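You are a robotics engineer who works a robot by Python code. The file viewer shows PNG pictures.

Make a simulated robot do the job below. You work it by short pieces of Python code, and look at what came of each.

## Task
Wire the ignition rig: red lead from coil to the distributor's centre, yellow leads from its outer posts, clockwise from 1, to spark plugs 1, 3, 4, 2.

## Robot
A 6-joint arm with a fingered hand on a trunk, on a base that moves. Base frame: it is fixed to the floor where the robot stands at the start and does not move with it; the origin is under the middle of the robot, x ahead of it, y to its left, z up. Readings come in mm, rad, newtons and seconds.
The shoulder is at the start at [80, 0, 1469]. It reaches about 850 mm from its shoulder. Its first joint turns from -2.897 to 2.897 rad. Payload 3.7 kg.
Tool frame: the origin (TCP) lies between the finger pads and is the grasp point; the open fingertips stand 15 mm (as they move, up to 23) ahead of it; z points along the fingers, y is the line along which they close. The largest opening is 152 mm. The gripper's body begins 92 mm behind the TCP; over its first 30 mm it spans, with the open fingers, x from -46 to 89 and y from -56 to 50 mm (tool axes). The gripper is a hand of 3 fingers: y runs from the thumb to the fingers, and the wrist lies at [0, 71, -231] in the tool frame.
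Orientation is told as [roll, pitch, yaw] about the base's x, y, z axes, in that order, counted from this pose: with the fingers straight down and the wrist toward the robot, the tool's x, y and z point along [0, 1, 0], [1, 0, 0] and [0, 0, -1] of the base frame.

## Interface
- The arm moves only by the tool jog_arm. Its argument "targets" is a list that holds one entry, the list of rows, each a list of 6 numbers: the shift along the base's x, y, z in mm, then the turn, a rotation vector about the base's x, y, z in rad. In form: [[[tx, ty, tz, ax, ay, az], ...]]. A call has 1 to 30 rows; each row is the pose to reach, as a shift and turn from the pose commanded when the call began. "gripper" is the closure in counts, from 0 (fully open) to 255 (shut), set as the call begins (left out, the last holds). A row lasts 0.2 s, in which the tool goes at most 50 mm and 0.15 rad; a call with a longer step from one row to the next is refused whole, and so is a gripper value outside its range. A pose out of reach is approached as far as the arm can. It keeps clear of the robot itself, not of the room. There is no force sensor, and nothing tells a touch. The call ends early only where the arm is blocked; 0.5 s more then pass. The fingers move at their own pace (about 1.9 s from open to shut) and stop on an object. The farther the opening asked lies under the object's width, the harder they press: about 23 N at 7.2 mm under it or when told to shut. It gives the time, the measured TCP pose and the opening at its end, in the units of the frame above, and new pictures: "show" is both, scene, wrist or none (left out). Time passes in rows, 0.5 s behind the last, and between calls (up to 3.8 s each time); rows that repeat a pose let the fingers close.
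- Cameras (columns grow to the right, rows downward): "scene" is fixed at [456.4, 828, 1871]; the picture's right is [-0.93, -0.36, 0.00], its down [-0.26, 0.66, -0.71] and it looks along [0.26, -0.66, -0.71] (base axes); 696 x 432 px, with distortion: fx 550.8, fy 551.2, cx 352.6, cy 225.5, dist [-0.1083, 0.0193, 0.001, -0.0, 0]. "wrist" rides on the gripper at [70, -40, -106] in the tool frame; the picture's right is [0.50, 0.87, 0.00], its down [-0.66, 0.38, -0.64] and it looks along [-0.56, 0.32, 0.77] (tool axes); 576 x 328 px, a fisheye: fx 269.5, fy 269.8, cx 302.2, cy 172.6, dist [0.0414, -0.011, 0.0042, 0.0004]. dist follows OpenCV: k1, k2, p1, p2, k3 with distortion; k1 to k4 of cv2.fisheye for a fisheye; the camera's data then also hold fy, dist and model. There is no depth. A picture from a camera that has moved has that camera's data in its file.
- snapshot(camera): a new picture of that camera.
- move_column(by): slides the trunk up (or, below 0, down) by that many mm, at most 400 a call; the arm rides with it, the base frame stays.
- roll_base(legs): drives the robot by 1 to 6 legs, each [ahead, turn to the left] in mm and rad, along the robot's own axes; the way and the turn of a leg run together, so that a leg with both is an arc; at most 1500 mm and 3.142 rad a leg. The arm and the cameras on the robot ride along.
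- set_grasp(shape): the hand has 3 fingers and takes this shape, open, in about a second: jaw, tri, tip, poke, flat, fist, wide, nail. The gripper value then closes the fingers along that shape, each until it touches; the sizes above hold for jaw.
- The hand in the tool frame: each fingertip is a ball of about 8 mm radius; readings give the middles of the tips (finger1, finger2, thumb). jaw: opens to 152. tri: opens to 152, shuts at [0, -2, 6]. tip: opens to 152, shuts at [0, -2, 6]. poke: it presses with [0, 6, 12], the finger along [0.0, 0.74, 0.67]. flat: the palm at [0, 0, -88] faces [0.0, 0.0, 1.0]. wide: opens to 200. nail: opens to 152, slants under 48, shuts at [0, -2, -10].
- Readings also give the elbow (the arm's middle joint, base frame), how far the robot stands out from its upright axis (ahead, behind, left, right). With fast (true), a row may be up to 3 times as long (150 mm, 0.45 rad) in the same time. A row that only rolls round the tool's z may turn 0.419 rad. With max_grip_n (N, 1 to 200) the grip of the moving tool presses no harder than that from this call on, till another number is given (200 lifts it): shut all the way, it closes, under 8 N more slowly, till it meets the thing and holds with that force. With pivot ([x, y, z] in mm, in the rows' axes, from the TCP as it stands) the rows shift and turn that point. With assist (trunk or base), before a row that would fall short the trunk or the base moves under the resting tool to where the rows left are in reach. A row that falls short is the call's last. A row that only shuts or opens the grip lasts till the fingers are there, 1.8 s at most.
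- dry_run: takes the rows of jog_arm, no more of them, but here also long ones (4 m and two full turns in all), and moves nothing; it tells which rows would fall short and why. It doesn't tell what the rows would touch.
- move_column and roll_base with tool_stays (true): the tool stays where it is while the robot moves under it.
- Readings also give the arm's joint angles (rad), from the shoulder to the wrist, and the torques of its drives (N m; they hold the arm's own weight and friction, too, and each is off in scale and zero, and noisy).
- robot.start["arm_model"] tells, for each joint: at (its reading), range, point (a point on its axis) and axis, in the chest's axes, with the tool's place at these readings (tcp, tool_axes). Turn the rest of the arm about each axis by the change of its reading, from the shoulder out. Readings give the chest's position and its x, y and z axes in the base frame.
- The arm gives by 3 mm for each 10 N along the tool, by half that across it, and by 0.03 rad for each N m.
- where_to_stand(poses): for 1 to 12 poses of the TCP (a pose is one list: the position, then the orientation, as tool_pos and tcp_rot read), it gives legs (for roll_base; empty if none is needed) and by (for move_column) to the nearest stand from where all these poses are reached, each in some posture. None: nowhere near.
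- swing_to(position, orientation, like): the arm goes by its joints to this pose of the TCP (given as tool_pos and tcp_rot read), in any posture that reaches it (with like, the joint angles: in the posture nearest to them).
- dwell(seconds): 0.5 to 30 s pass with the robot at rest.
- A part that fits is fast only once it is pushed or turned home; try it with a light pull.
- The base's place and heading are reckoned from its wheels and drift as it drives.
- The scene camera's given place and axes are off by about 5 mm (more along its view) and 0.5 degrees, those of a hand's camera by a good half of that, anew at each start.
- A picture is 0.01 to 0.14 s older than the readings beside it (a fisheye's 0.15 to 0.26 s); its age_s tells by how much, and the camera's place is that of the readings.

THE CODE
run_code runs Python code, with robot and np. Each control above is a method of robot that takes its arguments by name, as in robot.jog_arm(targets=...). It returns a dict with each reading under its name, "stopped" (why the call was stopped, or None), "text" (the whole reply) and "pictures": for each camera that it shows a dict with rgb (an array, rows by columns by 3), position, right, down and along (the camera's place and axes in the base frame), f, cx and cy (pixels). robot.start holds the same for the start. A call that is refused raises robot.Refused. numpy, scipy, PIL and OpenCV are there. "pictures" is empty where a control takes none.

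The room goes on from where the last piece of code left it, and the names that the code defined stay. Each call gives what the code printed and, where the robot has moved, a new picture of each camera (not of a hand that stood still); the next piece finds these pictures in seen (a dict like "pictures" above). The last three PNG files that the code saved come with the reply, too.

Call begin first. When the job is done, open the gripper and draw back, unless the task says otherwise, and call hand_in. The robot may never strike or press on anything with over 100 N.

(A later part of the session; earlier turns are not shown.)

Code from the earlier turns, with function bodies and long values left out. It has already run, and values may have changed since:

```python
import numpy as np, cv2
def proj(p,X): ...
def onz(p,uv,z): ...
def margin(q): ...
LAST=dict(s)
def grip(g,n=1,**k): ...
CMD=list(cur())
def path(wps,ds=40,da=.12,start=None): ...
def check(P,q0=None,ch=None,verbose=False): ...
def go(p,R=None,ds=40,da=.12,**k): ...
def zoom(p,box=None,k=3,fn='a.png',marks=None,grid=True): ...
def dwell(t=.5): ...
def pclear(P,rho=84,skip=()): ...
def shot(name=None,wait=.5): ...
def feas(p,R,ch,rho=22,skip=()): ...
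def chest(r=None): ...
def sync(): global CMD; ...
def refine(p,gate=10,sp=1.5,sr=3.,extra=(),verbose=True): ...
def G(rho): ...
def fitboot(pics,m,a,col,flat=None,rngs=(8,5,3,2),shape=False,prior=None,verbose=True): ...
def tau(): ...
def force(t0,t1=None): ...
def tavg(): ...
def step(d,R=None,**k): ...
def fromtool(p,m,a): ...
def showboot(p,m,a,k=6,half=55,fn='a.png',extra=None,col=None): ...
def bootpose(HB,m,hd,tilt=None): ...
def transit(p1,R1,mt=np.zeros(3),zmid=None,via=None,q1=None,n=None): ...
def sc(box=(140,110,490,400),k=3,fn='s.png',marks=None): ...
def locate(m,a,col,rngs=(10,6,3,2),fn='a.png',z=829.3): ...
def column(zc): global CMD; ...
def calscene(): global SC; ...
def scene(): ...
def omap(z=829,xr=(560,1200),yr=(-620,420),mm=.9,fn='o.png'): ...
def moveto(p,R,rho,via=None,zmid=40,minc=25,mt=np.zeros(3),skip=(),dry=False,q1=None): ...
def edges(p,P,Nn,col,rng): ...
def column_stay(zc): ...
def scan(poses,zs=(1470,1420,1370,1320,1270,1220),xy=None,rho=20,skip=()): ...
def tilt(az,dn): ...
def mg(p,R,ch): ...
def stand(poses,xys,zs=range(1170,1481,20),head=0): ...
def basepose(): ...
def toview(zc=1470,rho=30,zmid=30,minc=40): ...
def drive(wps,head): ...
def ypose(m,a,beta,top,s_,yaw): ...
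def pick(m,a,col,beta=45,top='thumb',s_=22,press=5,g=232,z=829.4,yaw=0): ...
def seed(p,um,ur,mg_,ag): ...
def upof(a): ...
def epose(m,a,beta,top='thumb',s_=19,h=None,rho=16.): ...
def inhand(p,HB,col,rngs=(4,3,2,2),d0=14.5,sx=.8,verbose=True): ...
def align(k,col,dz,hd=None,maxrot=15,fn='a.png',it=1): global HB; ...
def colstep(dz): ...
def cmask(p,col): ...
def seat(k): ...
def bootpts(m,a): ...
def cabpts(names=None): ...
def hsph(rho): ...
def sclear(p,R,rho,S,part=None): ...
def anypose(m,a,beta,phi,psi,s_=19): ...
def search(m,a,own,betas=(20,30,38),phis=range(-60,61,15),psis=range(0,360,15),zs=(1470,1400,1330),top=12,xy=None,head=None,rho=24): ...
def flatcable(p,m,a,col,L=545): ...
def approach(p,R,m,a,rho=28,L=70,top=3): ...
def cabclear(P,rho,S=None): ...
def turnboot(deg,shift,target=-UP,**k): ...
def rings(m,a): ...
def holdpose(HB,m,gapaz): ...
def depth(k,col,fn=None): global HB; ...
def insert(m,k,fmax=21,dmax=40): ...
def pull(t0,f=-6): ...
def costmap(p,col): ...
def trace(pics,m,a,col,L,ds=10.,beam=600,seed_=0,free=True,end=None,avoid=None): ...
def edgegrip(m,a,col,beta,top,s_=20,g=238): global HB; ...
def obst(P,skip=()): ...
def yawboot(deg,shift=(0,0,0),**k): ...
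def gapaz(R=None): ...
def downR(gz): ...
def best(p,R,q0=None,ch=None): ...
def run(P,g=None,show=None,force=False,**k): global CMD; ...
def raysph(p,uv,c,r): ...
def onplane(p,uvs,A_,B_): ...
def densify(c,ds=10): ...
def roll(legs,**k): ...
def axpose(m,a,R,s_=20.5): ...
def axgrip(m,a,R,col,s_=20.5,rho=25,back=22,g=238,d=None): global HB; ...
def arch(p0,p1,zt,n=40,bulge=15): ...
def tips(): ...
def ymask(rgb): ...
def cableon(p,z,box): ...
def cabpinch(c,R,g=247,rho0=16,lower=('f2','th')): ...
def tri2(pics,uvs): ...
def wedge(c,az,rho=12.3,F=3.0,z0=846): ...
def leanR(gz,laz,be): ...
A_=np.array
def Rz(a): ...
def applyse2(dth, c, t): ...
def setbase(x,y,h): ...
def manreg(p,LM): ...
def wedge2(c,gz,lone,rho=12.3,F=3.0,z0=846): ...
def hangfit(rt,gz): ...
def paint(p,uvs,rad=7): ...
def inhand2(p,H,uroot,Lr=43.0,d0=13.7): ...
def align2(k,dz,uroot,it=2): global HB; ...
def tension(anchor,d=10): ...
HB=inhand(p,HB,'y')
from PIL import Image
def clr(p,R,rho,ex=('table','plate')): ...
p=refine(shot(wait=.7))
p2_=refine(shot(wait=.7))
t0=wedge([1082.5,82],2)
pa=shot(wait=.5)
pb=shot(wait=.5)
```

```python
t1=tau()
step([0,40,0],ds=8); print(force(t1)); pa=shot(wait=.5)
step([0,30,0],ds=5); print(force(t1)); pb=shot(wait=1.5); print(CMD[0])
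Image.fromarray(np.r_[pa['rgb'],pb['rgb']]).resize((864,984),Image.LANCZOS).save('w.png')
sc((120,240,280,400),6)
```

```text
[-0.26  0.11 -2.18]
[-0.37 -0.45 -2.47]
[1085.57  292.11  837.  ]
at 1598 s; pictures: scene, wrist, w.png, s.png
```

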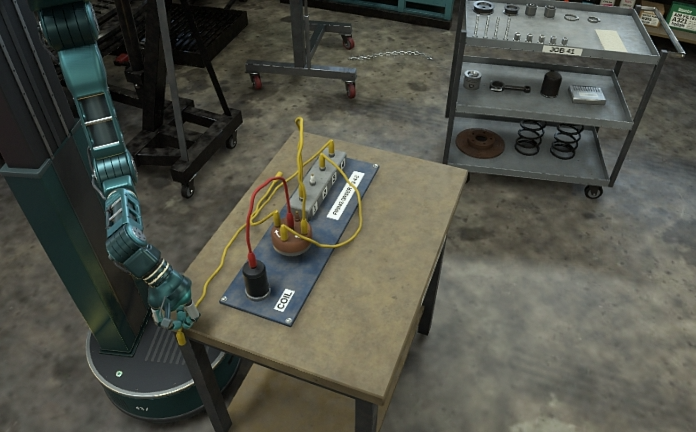

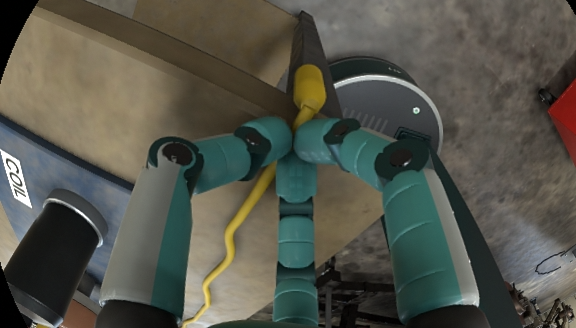

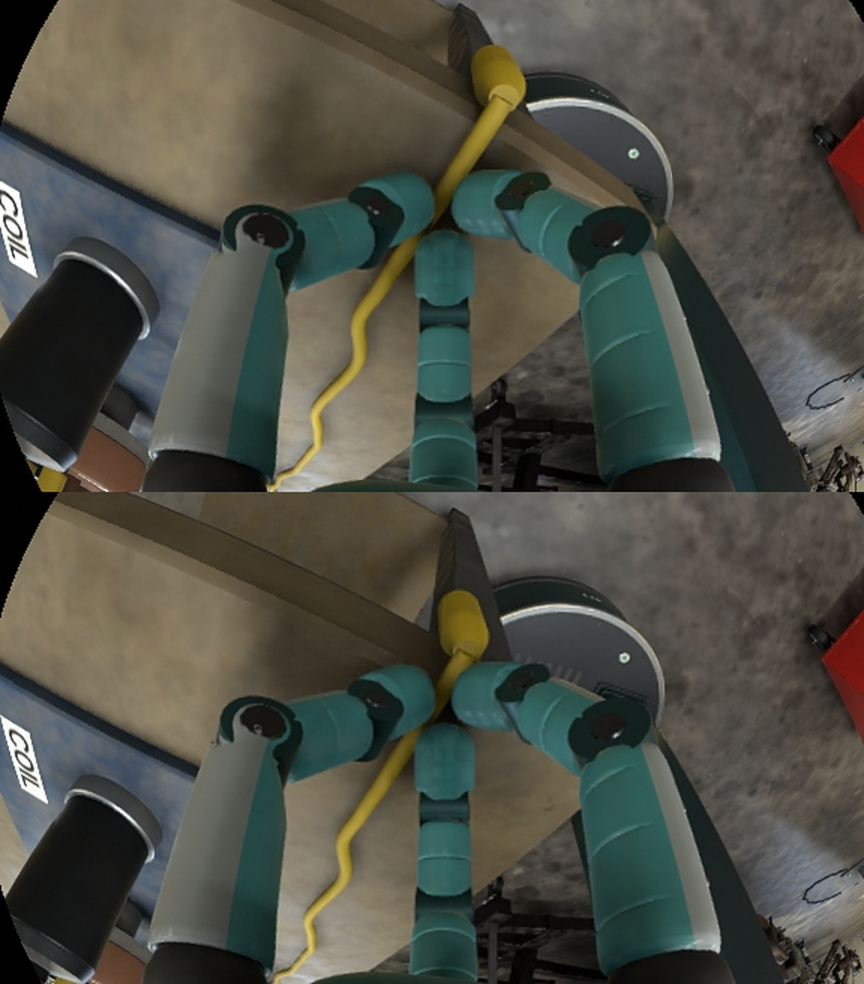

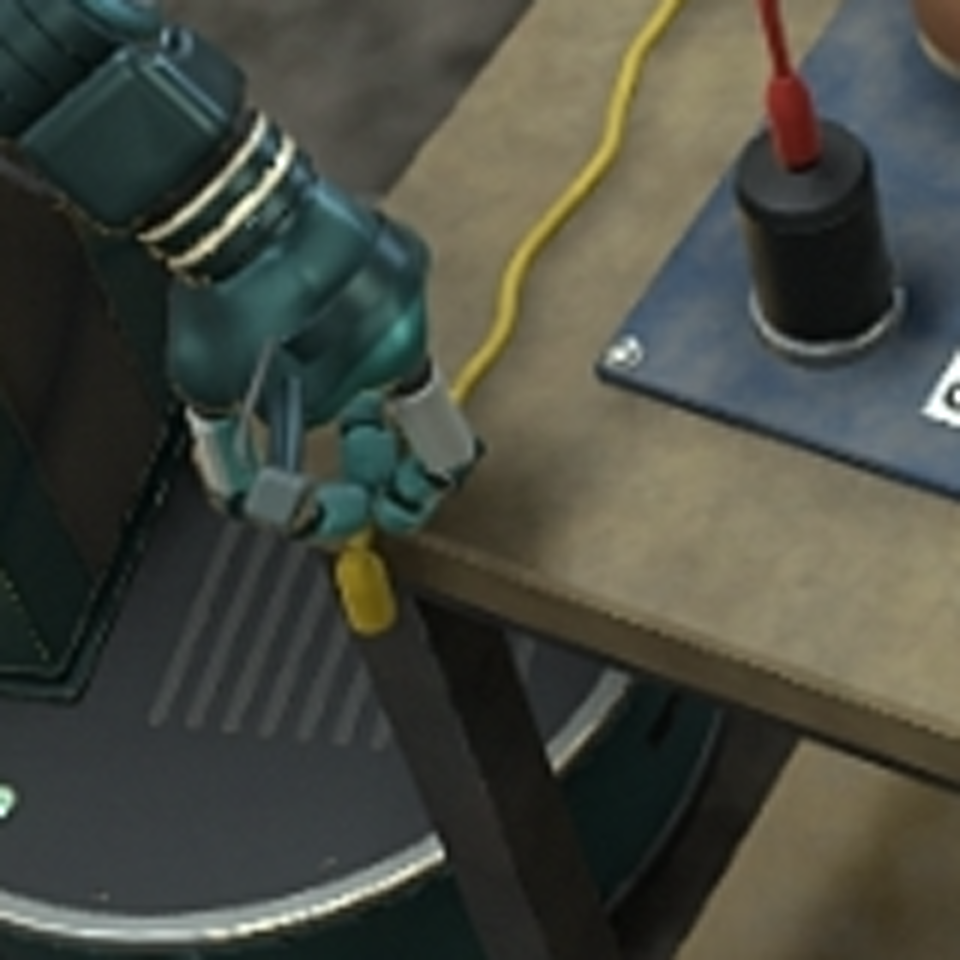

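```python
print(LAST['fingertips'])
step([0,0,4]); grip(G(20)); step([0,0,25],ds=8); grip(G(25)); dwell(1.5); sync()
pc=shot(wait=.5)
zoom(pc,box=(240,30,380,170),k=6)
S=scene(); sc((150,300,220,370),12)
```

```text
[[10.7, 6.7, 6.4], [-10.8, 6.4, 6.3], [0.4, -13.2, 5.5]]
at 1608 s; pictures: scene, wrist, a.png, s.png
```

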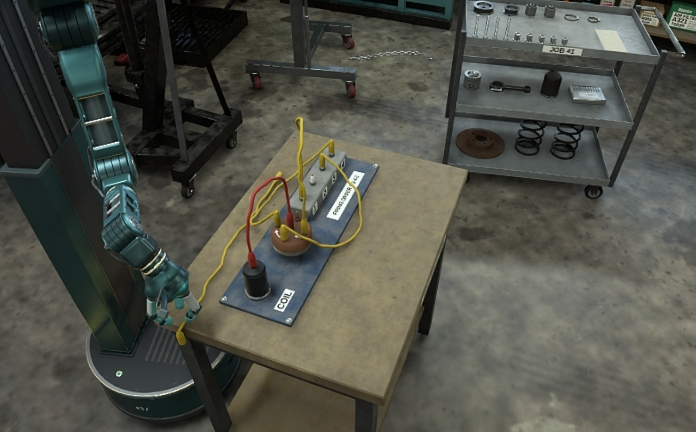

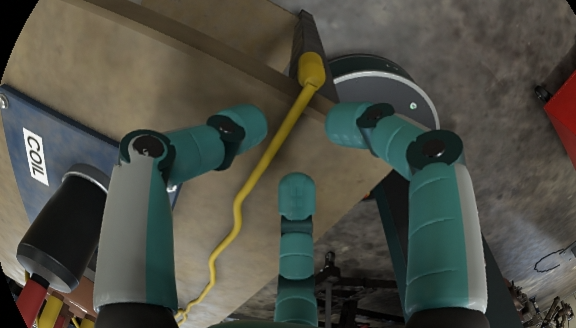

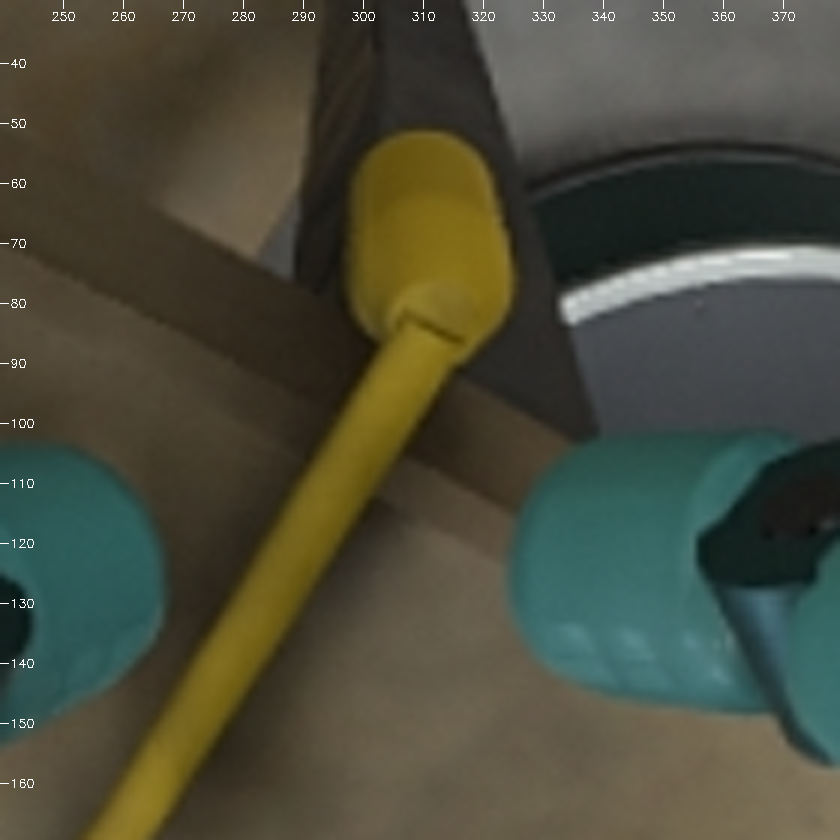

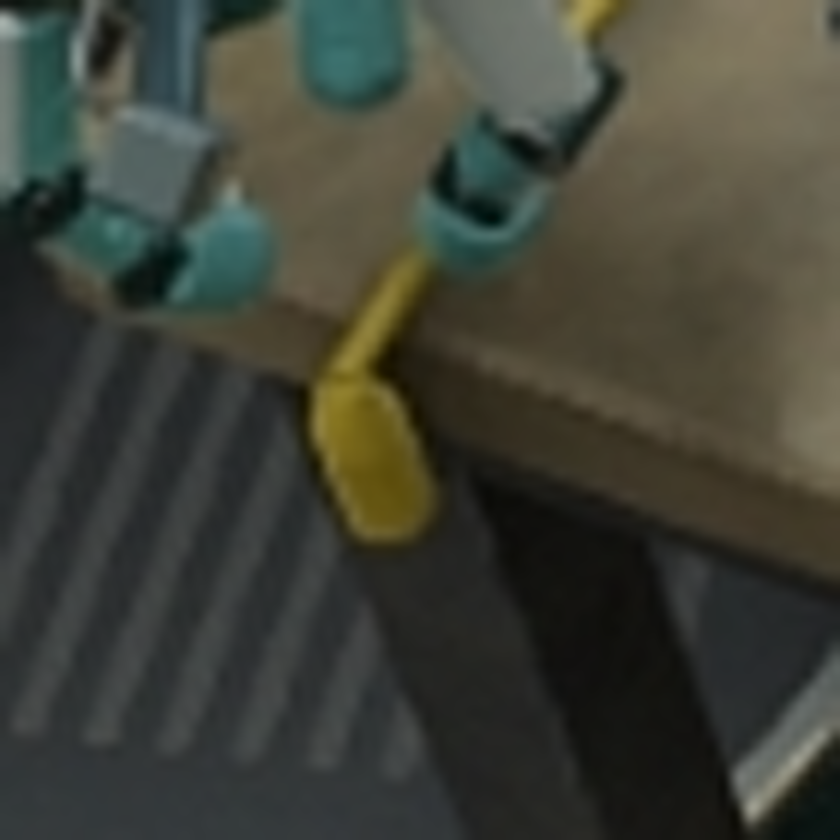

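```python
for z in (825,818,810,800): print(z,onz(pc,(311.5,83),z),onz(S,(178.3,331.0),z))
# distance from apparent size: boot Ø17 spans 27 px
rt=onz(pc,(311.5,83),815)
m0,a0=fitboot([pc],rt-[0,0,43],np.array([0,0,-1.]),'y',rngs=(10,8,5,3,2))
rt=m0-43*a0; print(rt)
mb,ab=hangfit(rt,30)
```

```text
825 [1079.99  314.44  825.  ] [1079.47  315.12  825.  ]
818 [1081.65  312.31  818.  ] [1083.66  311.69  818.  ]
810 [1083.54  309.87  810.  ] [1088.44  307.77  810.  ]
800 [1085.91  306.82  800.  ] [1094.42  302.88  800.  ]
boot [1080.04  314.72  785.07] [ 0.01 -0.05 -1.  ] az -72.5 n [49] res 0.19 
[1079.42  316.71  828.02]
boot [1082.59  313.44  779.21] [-0.03  0.01 -1.  ] az 155.4 n [45, 46, 45] res 0.31 
clear (np.float64(-15.6), 'table')
at 1612 s; pictures: scene, wrist, b.png
```

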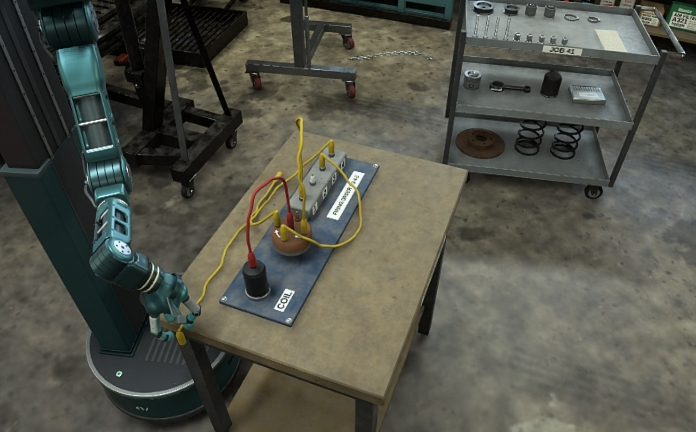

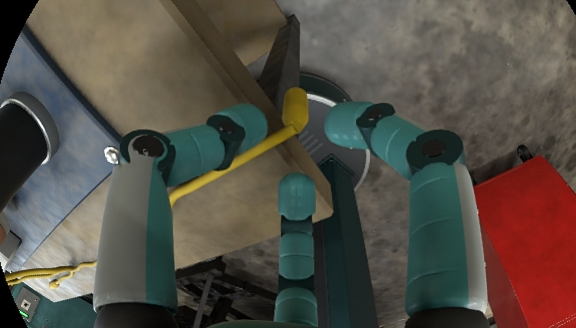

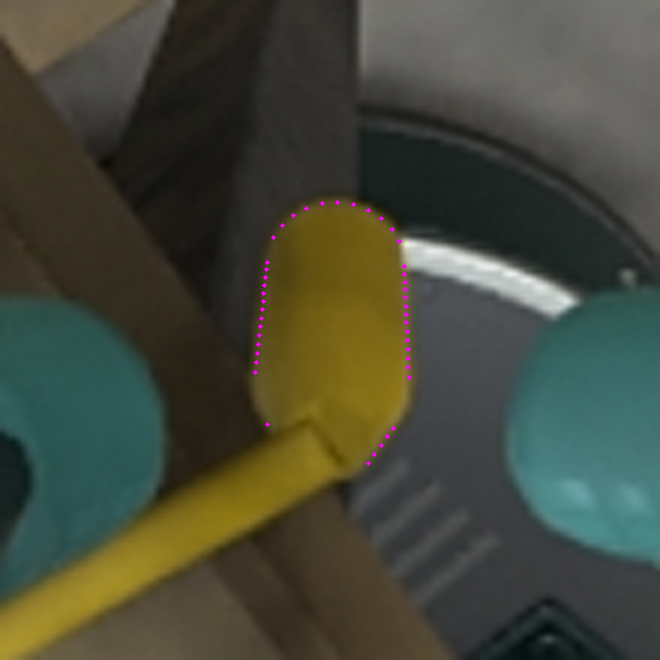

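```python
grip(G(12.3)); go([1086,255,858],downR(2),ds=15); sync()
p=shot(wait=.7)
W=cableon(p,824.5,(1040,1130,150,300))
for y in range(190,300,8):
    k=np.abs(W[:,1]-y)<3
    if k.sum(): print(y,np.round(np.median(W[k,0]),1),k.sum(),end=' | ')
W=cableon(pc,824.5,(1040,1130,150,300)); print()
for y in range(190,300,8):
    k=np.abs(W[:,1]-y)<3
    if k.sum(): print(y,np.round(np.median(W[k,0]),1),k.sum(),end=' | ')
print(p['T'][0]-CMD[0])
```

```text
190 1088.7 51 | 198 1085.2 54 | 206 1084.1 47 | 214 1085.3 40 | 222 1086.6 2 | 246 1085.8 40 | 254 1083.7 103 | 262 1083.5 114 | 270 1083.5 126 | 278 1083.4 133 | 286 1082.6 131 | 294 1082.2 138 | 
190 1087.9 27 | 198 1084.4 31 | 206 1081.9 40 | 214 1082.4 48 | 222 1082.8 50 | 230 1082.9 56 | 238 1082.9 62 | 246 1083.4 71 | 254 1082.8 77 | 262 1082.7 83 | 270 1082.7 85 | 278 1082.4 95 | 286 1082.0 96 | 294 1081.6 107 | [-0.07  0.25 -0.03]
at 1617 s; pictures: scene, wrist
```

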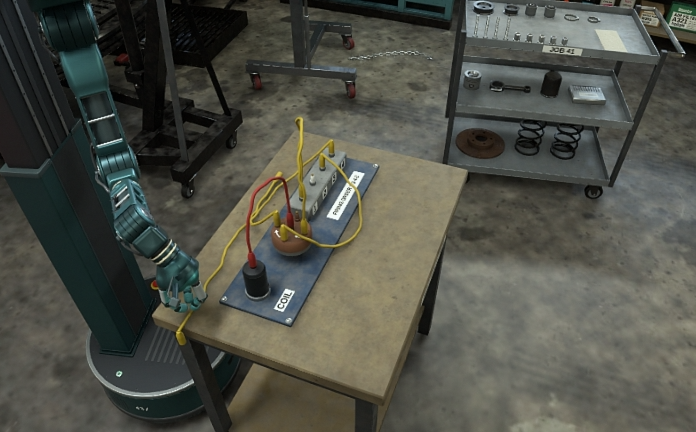

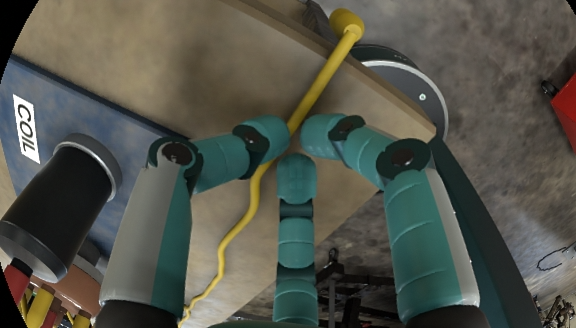

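```python
t0=wedge([1082.8,245],2,F=3.5)
pa=shot(wait=.5)
step([0,34,0],ds=5); print(force(t0)); pb=shot(wait=1.5)
Image.fromarray(np.r_[pa['rgb'],pb['rgb']]).resize((864,984),Image.LANCZOS).save('w.png')
step([0,0,4]); grip(G(20)); step([0,0,25],ds=8); grip(G(25)); dwell(1.5); sync()
pc=shot(wait=.5)
zoom(pc,box=(240,0,380,140),k=6)
S=scene(); sc((150,300,220,370),12)
```

```text
843.0 0.2 | 841.5 1.0 | 840.0 0.3 | 838.5 0.6 | 837.0 0.2 | 835.5 2.4 | 834.0 1.3 | 832.5 3.5 | [[10.6, 5.8, 5.3], [-9.3, 6.0, 5.6], [0.8, -13.0, 5.9]]
[-1.28 -2.6   4.88]
at 1634 s; pictures: scene, wrist, w.png, a.png, s.png
```

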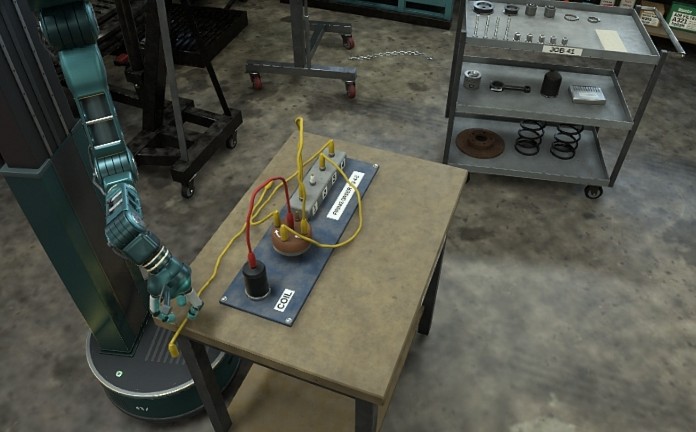

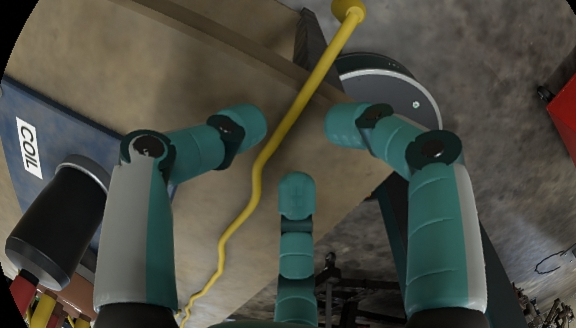

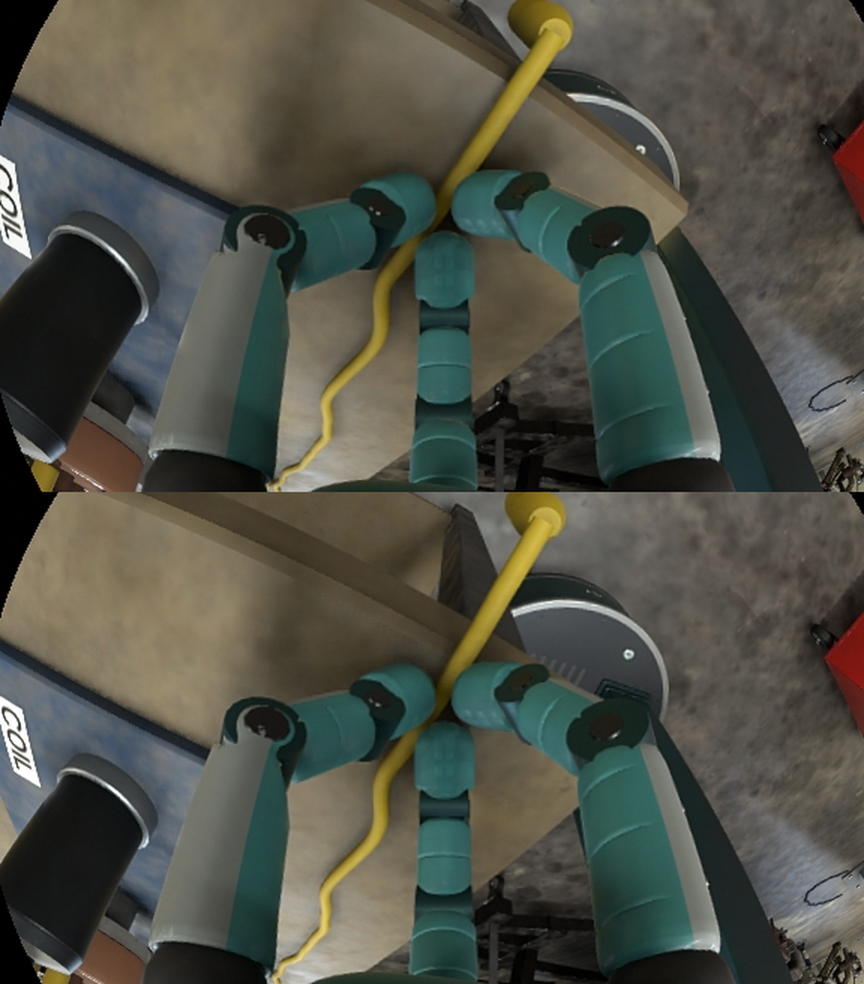

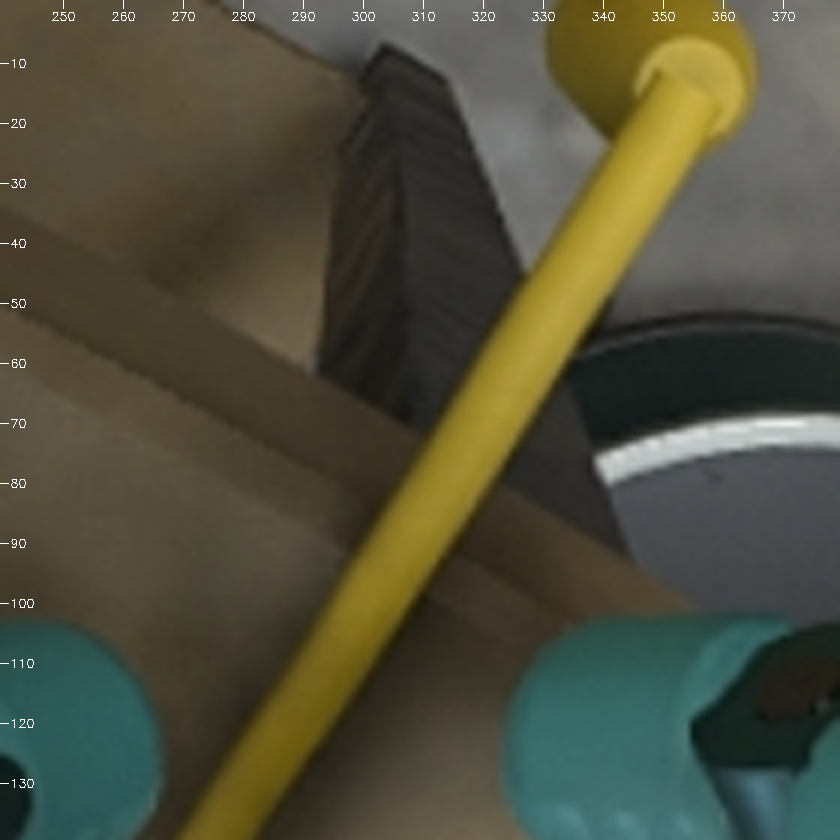

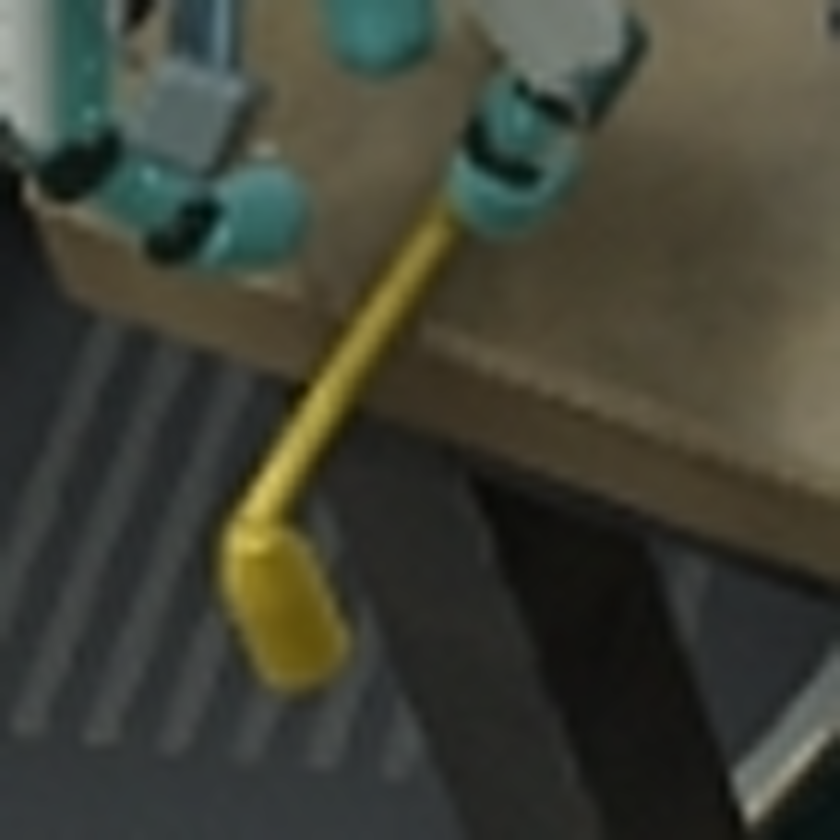

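```python
for z in (825,818,810): print(z,onz(pc,(354.5,13.5),z),onz(S,(171.3,344.3),z))
rt=onz(pc,(354.5,13.5),818)
mb,ab=hangfit(rt,30)
```

```text
825 [1078.76  348.15  825.  ] [1074.18  351.48  825.  ]
818 [1080.25  348.2   818.  ] [1078.33  348.29  818.  ]
810 [1081.96  348.27  810.  ] [1083.08  344.65  810.  ]
boot [1080.54  347.    776.09] [-0.03  0.01 -1.  ] az 163.3 n [45, 46, 46] res 0.39 
clear (np.float64(12.3), 'table')
at 1639 s; pictures: scene, wrist, b.png
```

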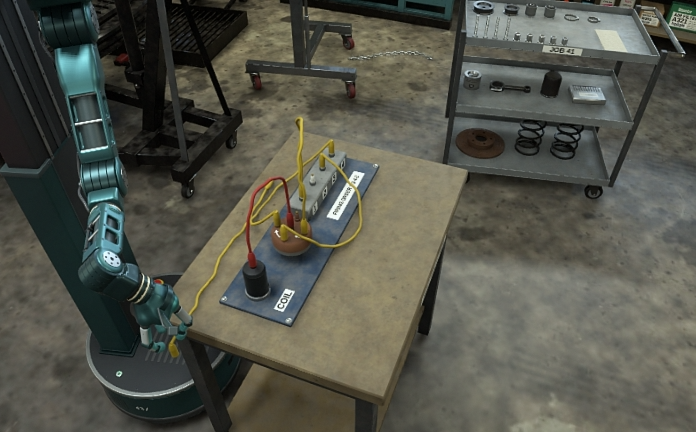

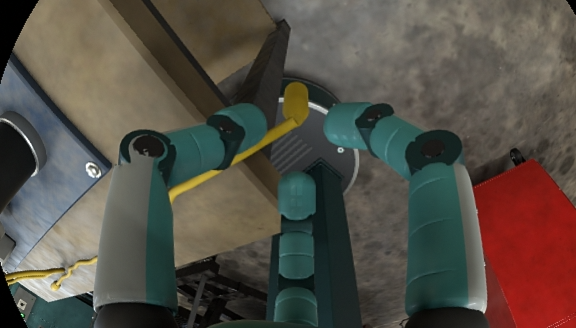

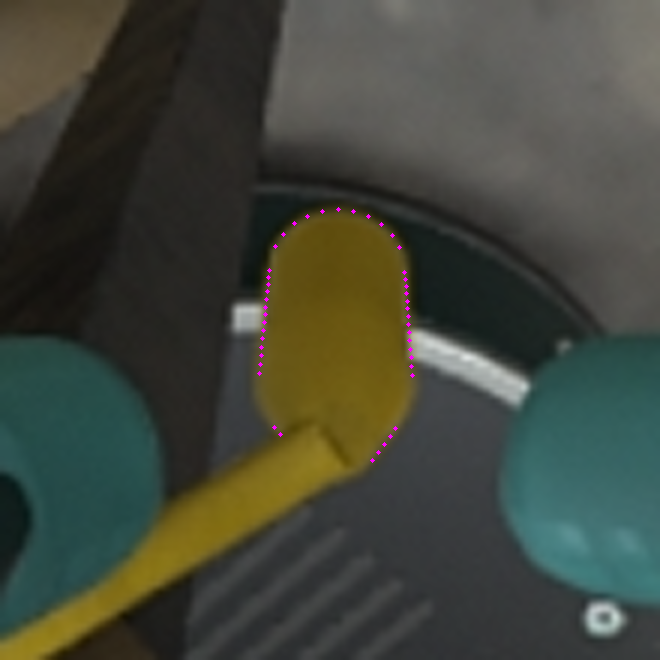

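```python
pg=axgrip(mb,ab,downR(30),'y',s_=21.5)
```

```text
(np.float64(0.47), np.float64(0.04), (np.float64(18.4), 'table')) (np.float64(12.5), 'table')
boot [1079.84  347.69  779.67] [-0.03  0.01 -1.  ] az 155.0 n [47] res 0.08 
F [ 0.11 -0.12 -0.62] [0.11 0.1  0.63]
boot [1079.63  348.02  780.54] [-0.01 -0.   -1.  ] az -179.1 n [47] res 0.07 
resid [-0.13  1.67 -0.41]
17.2 [[10.9, 6.7, 4.8], [-11.0, 7.0, 4.9], [0.0, -14.7, 4.9]] [0.13 0.07 0.2 ]
inhand m [-1.05 -2.6  24.52] a [-0.03 -0.06  1.  ] beta 3.9 s [20.56 19.92 18.84] d [13.98 13.38 13.32] n 17 world [1077.96  345.45  782.62] [-0.04 -0.05 -1.  ]
at 1646 s; pictures: scene, wrist, a.png
```

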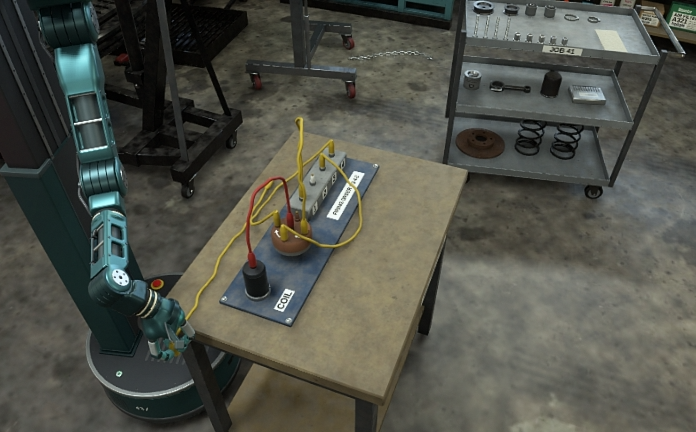

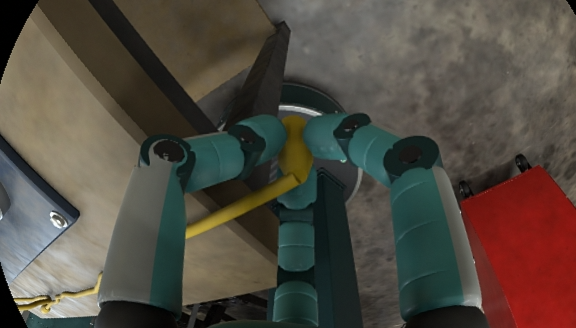

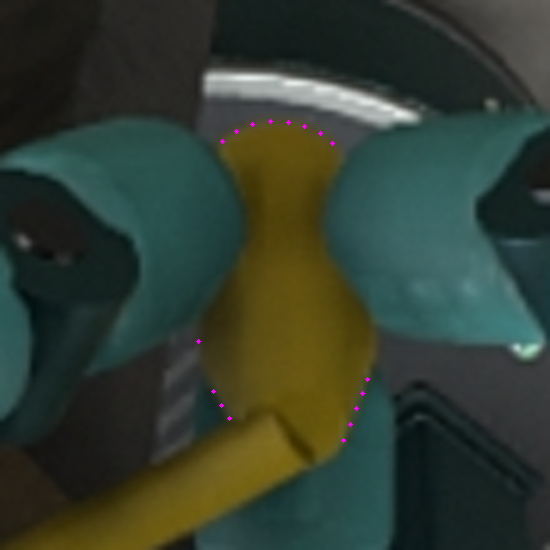

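```python
print(chest()[0])
HB_D1=HB
WP=[([1080,350,900],downR(30)),([1085,345,1050],leanR(35,-40,15)),([1088,335,1200],leanR(42,-40,30)),([1090,310,1310],leanR(48,-38,42)),([1100,200,1420],leanR(60,-28,55)),([1110,0,1420],leanR(90,5,62)),([1100,-250,1420],leanR(120,40,55)),([1080,-480,1390],leanR(130,55,45))]
WP=[(A_(p,float),R) for p,R in WP]
scan(WP,zs=(1480,1430,1380),rho=14)
```

```text
[1491.66   45.71 1383.7 ]
1480 ['0.62/0.9/76', '0.26/1.7/199', '0.02/2.2/293', '   --   ', '   --   ', '   --   ', '   --   ', '0.27/1.8/390']
1430 ['0.45/1.2/76', '0.14/1.8/199', '   --   ', '   --   ', '   --   ', '   --   ', '   --   ', '0.21/1.7/376']
1380 ['0.31/1.3/76', '0.03/1.9/199', '   --   ', '   --   ', '   --   ', '   --   ', '   --   ', '0.17/1.7/365']
at 1646 s; pictures: none, as the robot has not moved
```

```python
c0=chest()
def bestori(p,xy,zc,rels=(230,260,290),leans=(0,20,40,60,75)):
    ch=(np.r_[xy,zc],c0[1]); sh=ch[0]+ch[1]@A_([80,0,0.]); az=np.degrees(np.arctan2(p[1]-sh[1],p[0]-sh[0])); o=[]
    for rel in rels:
        for be in leans:
            R=leanR(az+rel,az+180,be); q=feas(A_(p,float),R,ch)
            if q is not None: o.append((round(float(margin(q)),2),rel,be))
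    return round(az%360),sorted(o,reverse=True)[:4]
for xy in ([1492,45],[1600,0],[1680,-50]):
    print(xy)
    for p_ in ([1090,330,1200],[1090,310,1310],[1100,200,1400],[1110,0,1400],[1100,-250,1400],[1080,-480,1390]):
        print('  ',p_,bestori(p_,xy,1480))
```

```text
[1492, 45]
   [1090, 330, 1200] (137, [(0.23, 290, 75), (0.22, 260, 75), (0.22, 260, 60), (0.22, 230, 60)])
   [1090, 310, 1310] (139, [(0.03, 230, 75), (0.03, 230, 40), (0.0, 260, 75)])
   [1100, 200, 1400] (151, [])
   [1110, 0, 1400] (184, [])
   [1100, -250, 1400] (221, [])
   [1080, -480, 1390] (236, [(0.55, 260, 75), (0.55, 230, 60), (0.53, 230, 75), (0.41, 260, 60)])
[1600, 0]
   [1090, 330, 1200] (141, [(0.61, 230, 40), (0.6, 260, 60), (0.59, 290, 75), (0.56, 230, 60)])
   [1090, 310, 1310] (143, [(0.42, 230, 40), (0.4, 260, 60), (0.4, 230, 75), (0.39, 260, 75)])
   [1100, 200, 1400] (152, [(0.12, 260, 60), (0.06, 230, 40), (0.05, 260, 75), (0.04, 230, 60)])
   [1110, 0, 1400] (177, [])
   [1100, -250, 1400] (208, [(0.13, 260, 60), (0.07, 230, 40), (0.06, 260, 75), (0.05, 230, 60)])
   [1080, -480, 1390] (226, [(0.7, 260, 75), (0.69, 230, 60), (0.67, 230, 75), (0.5, 230, 40)])
[1680, -50]
   [1090, 330, 1200] (142, [(0.89, 230, 40), (0.84, 260, 60), (0.81, 230, 60), (0.78, 290, 75)])
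   [1090, 310, 1310] (143, [(0.78, 260, 75), (0.78, 230, 75), (0.75, 230, 60), (0.64, 230, 40)])
   [1100, 200, 1400] (152, [(0.41, 260, 75), (0.41, 230, 60), (0.38, 230, 75), (0.32, 260, 60)])
   [1110, 0, 1400] (172, [(0.18, 260, 60), (0.12, 260, 75), (0.12, 230, 60), (0.11, 230, 40)])
   [1100, -250, 1400] (200, [(0.26, 260, 75), (0.25, 260, 60), (0.25, 230, 60), (0.23, 230, 75)])
   [1080, -480, 1390] (218, [(0.82, 230, 60), (0.79, 230, 75), (0.77, 260, 75), (0.57, 230, 40)])
at 1646 s; pictures: none, as the robot has not moved
```

```python
print({k:v for k,v in LAST.items() if 'stand' in k or 'out' in k})
print(LAST['text'][:1500])
x0,y0,h0=basepose()
for bk in (180,210,240):
    xy=[x0-bk*np.cos(h0),y0-bk*np.sin(h0)]; print(bk,np.round(xy))
    for p_ in ([1080,350,900],[1090,330,1200],[1090,310,1310],[1100,200,1400],[1110,0,1400],[1100,-250,1400],[1080,-480,1390]):
        print('  ',p_,bestori(p_,xy,1480))
s=robot.snapshot(camera='scene')['pictures']['scene']; S=scene()
th=np.linspace(0,2*np.pi,40)
mk=np.r_[np.c_[x0+270*np.cos(th),y0+270*np.sin(th),0*th+250],np.c_[1700+270*np.cos(th),102+270*np.sin(th),0*th]]
sc((0,100,348,432),3,marks=proj(S,mk))
```

```text
{'stands out': [398.0, 268.0, 304.0, 483.0]}
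t: 1645.8
tool_pos: [1094.7, 359.0, 806.5]
tcp_rot: [0.002, -0.005, 0.591]
finger_gap: 17.2
shape: jaw
fingertips: [[10.9, 6.7, 4.8], [-11.0, 7.0, 4.9], [0.0, -14.7, 4.9]]
joint angles: [1.185, 0.503, 0.0, 0.962, 0.696, -1.405, 1.599]
joint torques: [-0.42, 11.96, -0.22, 5.01, 0.59, 0.0, -0.05]
elbow: [1319.3, 203.5, 1102.0]
trunk travel left (down, up): [-741.0, 99.0]
robot x, y, heading: [1523.4, 84.5, -2.809]
stands out: [398.0, 268.0, 304.0, 483.0]
chest position: [1524.4, 84.3, 1383.7]
chest axes: [[-0.9447, -0.328, 0.0], [0.328, -0.9447, 0.0002], [-0.0001, 0.0001, 1.0]]
180 [1665.   94.]
   [1080, 350, 900] (151, [(0.7, 230, 40), (0.64, 260, 40), (0.6, 290, 60), (0.58, 230, 20)])
   [1090, 330, 1200] (153, [(0.62, 260, 60), (0.62, 230, 40), (0.6, 290, 75), (0.57, 230, 60)])
   [1090, 310, 1310] (155, [(0.43, 260, 60), (0.43, 230, 40), (0.42, 230, 75), (0.41, 260, 75)])
   [1100, 200, 1400] (165, [(0.19, 260, 60), (0.15, 260, 75), (0.14, 230, 60), (0.13, 230, 40)])
   [1110, 0, 1400] (189, [(0.14, 260, 60), (0.08, 230, 40), (0.07, 260, 75), (0.06, 230, 60)])
   [1100, -250, 1400] (213, [(0.46, 260, 75), (0.46, 230, 60), (0.44, 230, 75), (0.35, 260, 60)])
   [1080, -480, 1390] (227, [(1.22, 230, 75), (1.1, 230, 60), (0.95, 260, 75), (0.88, 230, 40)])
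210 [1694.  102.]
   [1080, 350, 900] (153, [(0.41, 230, 40)])
   [1090, 330, 1200] (155, [(0.72, 230, 40), (0.71, 260, 60), (0.66, 290, 75), (0.63, 230, 60)])
   [1090, 310, 1310] (156, [(0.51, 230, 75), (0.5, 260, 75), (0.5, 260, 60), (0.48, 230, 40)])
   [1100, 200, 1400] (167, [(0.25, 260, 75), (0.24, 260, 60), (0.24, 230, 60), (0.22, 230, 75)])
   [1110, 0, 1400] (189, [(0.21, 260, 60), (0.18, 260, 75), (0.18, 230, 60), (0.16, 230, 75)])
   [1100, -250, 1400] (213, [(0.59, 260, 75), (0.58, 230, 60), (0.56, 230, 75), (0.42, 230, 40)])
   [1080, -480, 1390] (226, [(1.09, 230, 75), (1.03, 230, 60), (1.01, 260, 75), (0.85, 260, 60)])
240 [1723.  110.]
   [1080, 350, 900] (155, [])
   [1090, 330, 1200] (157, [(0.8, 230, 40), (0.77, 260, 60), (0.71, 290, 75), (0.69, 230, 60)])
   [1090, 310, 1310] (158, [(0.6, 260, 75), (0.6, 230, 75), (0.57, 230, 60), (0.54, 260, 60)])
   [1100, 200, 1400] (168, [(0.35, 260, 75), (0.35, 230, 60), (0.32, 230, 75), (0.3, 260, 60)])
   [1110, 0, 1400] (189, [(0.3, 260, 75), (0.29, 230, 60), (0.27, 260, 60), (0.27, 230, 75)])
   [1100, -250, 1400] (212, [(0.71, 260, 75), (0.71, 230, 60), (0.68, 230, 75), (0.5, 230, 40)])
   [1080, -480, 1390] (225, [(0.86, 230, 75), (0.78, 260, 75), (0.78, 230, 60), (0.69, 290, 75)])
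at 1646 s; pictures: s.png
```

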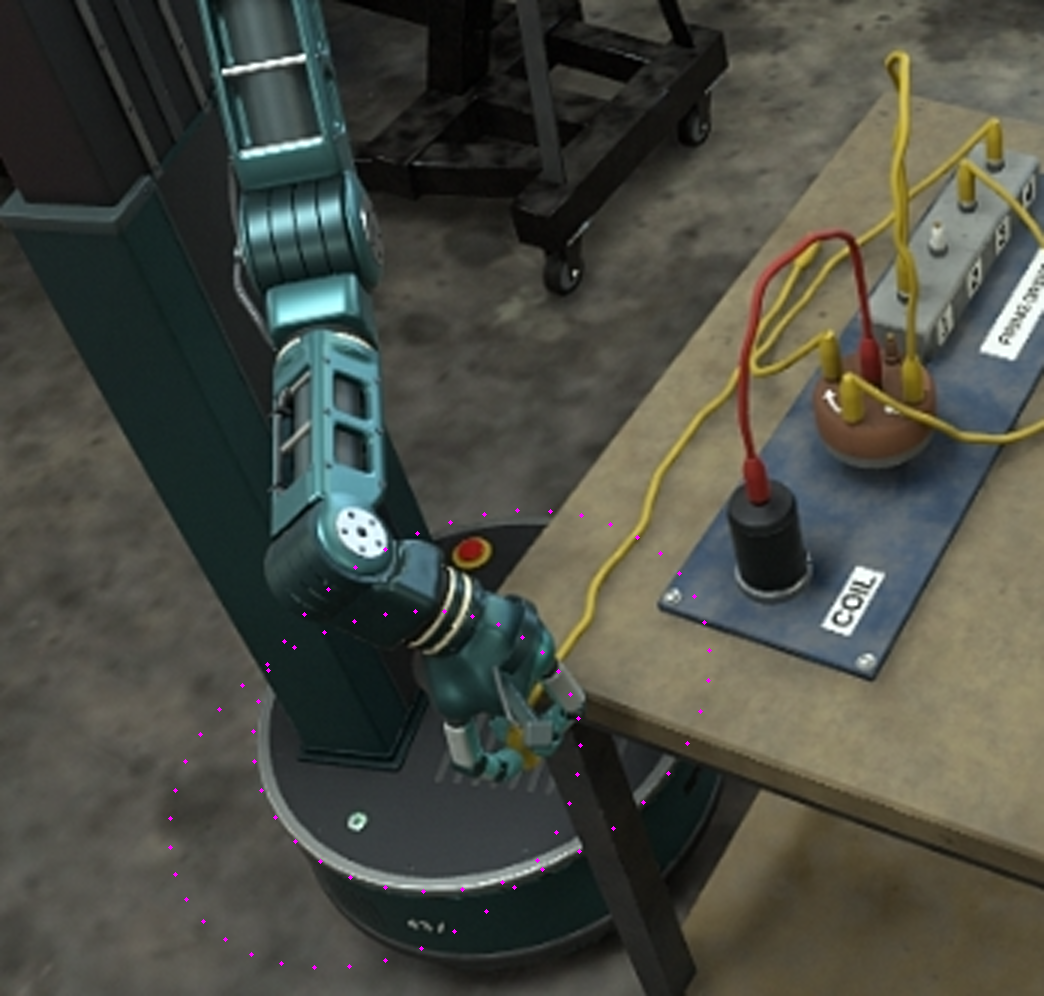

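```python
xyB=[x0-220*np.cos(h0),y0-220*np.sin(h0)]
Wm=(A_([1088,340,1120.]),leanR(28,-35,40))
scan([Wm],zs=(1480,),rho=14); scan([Wm],zs=(1480,),xy=xyB,rho=14)
t0=tau(); step([0,4,95],ds=12); column(1480); sync(); print(CMD[0])
P=path([Wm],15,.06); print(check(P)[:2],pclear(P,14)); run(P)
p=shot(wait=.7); HB=inhand(p,HB,'y')
sc((100,130,380,400),4)
```

```text
1480 ['0.47/2.1/244']
1480 ['0.77/1.6/244']
[1080.17  350.78  997.66]
(np.float64(0.2960393604626017), np.float64(0.09044311757942713)) (np.float64(0.3), np.float64(0.09), (np.float64(177.0), 'table'))
inhand m [-1.12 -2.45 25.1 ] a [-0.01 -0.06  1.  ] beta 3.6 s [21.59 21.57 19.42] d [14.45 13.71 13.49] n 16 world [1073.62  346.17 1099.97] [-0.57  0.32 -0.75]
at 1655 s; pictures: scene, wrist, s.png
```

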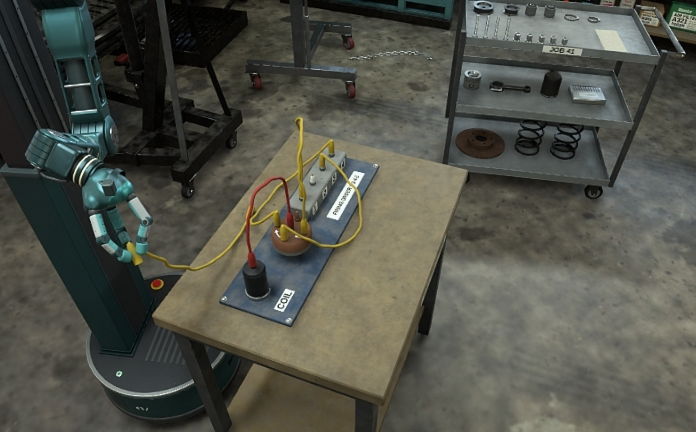

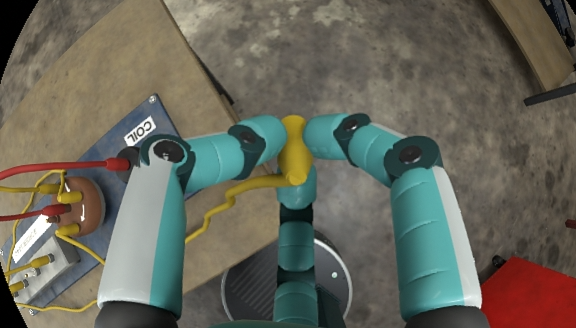

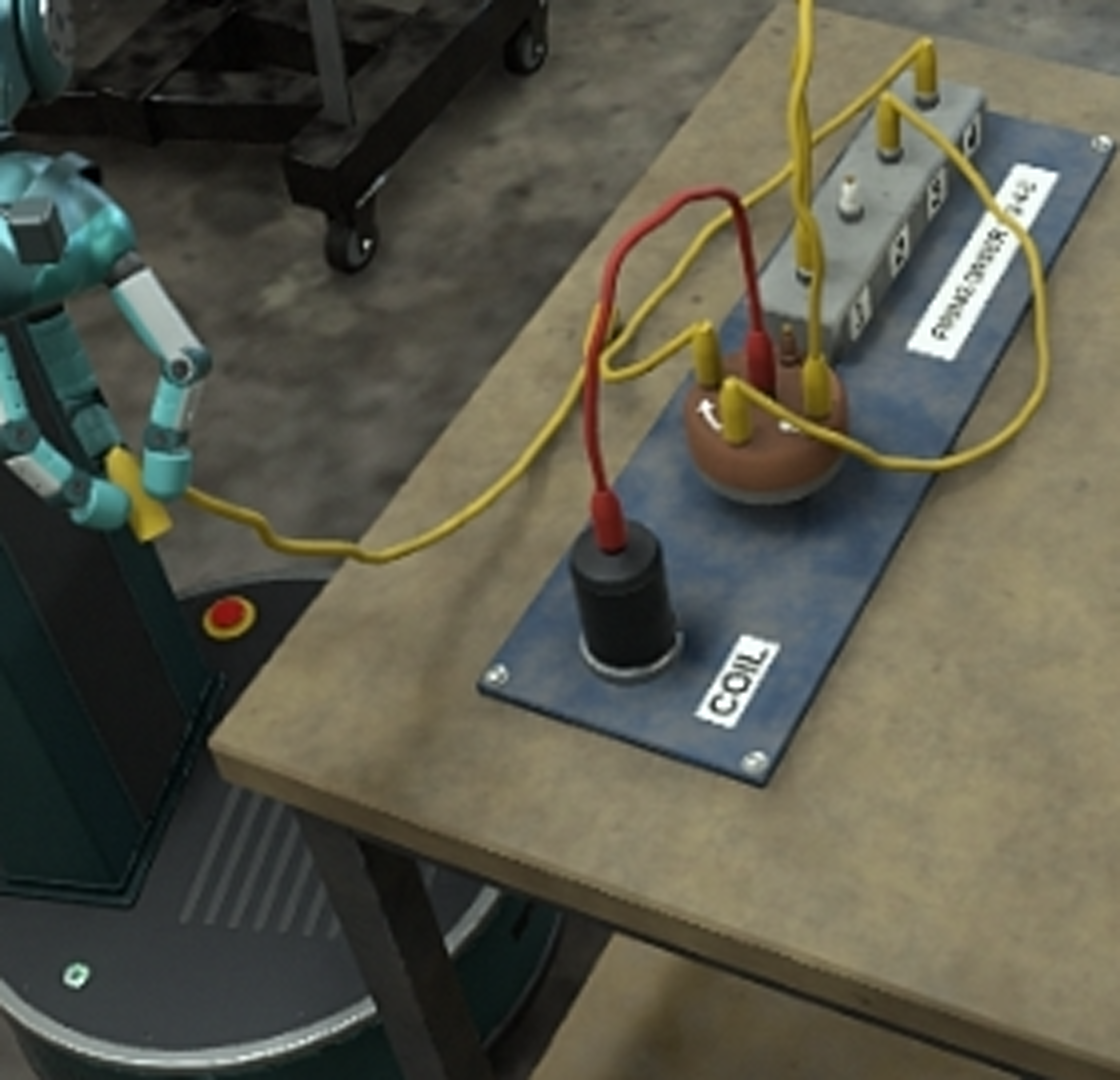

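```python
roll([[-220,0]],tool_stays=True); print(CMD[0], LAST['joint angles'])
WP=[([1090,320,1220],leanR(35,-25,42)),([1092,270,1310],leanR(50,-22,52)),([1100,190,1400],leanR(66,-14,62))]
WP=[(A_(p,float),R) for p,R in WP]
P=path(WP[:2],15,.05); print(check(P)[:2],pclear(P,14)); run(P); dwell(1)
sc((60,60,380,400),3)
```

```text
base [1708.07  105.57   -2.87]
[1091.19  340.24 1119.08] [0.796, 0.422, 0.0, 1.66, 0.618, -1.08, 1.885]
(np.float64(0.45268292805126364), np.float64(0.04460900674462076)) (np.float64(0.45), np.float64(0.04), (np.float64(253.0), 'coil'))
at 1667 s; pictures: scene, wrist, s.png
```

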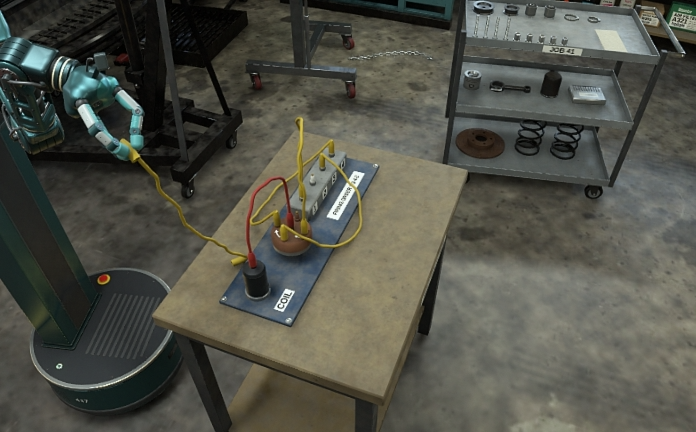

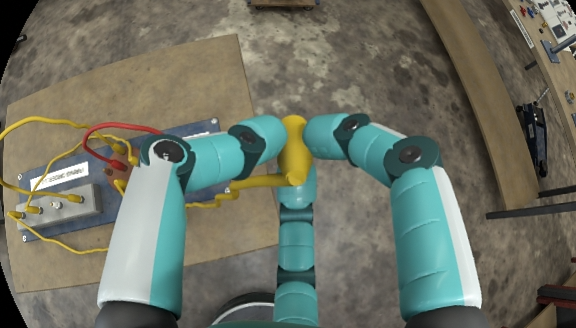

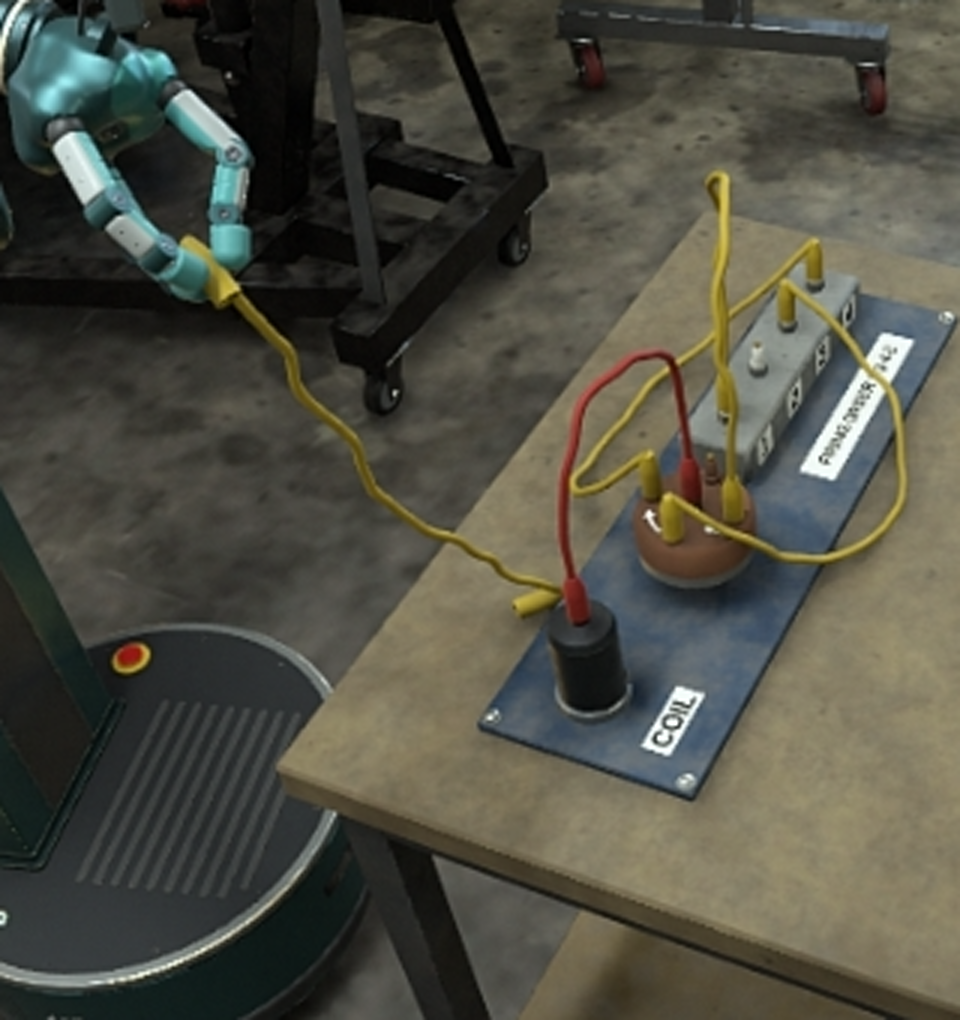

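```python
W3=(A_([1120,200,1415.]),leanR(66,-12,60))
P=path([W3],12,.05); print(check(P)[:2],pclear(P,14)); run(P); dwell(2)
p=shot(wait=.7); HB=inhand(p,HB,'y')
S=scene(); sc((60,40,380,380),3,marks=proj(S,np.array([[1120,200,z] for z in range(821,1400,50)],float)))
```

```text
(np.float64(0.2176684868188008), np.float64(0.023628794410384346)) (np.float64(0.22), np.float64(0.02), (np.float64(367.5), 'coil'))
inhand m [-0.81 -2.38 24.84] a [-0.01 -0.05  1.  ] beta 3.1 s [21.16 21.34 19.26] d [14.4  13.88 13.38] n 18 world [1097.37  201.44 1402.09] [-0.86  0.13 -0.5 ]
at 1678 s; pictures: scene, wrist, s.png
```

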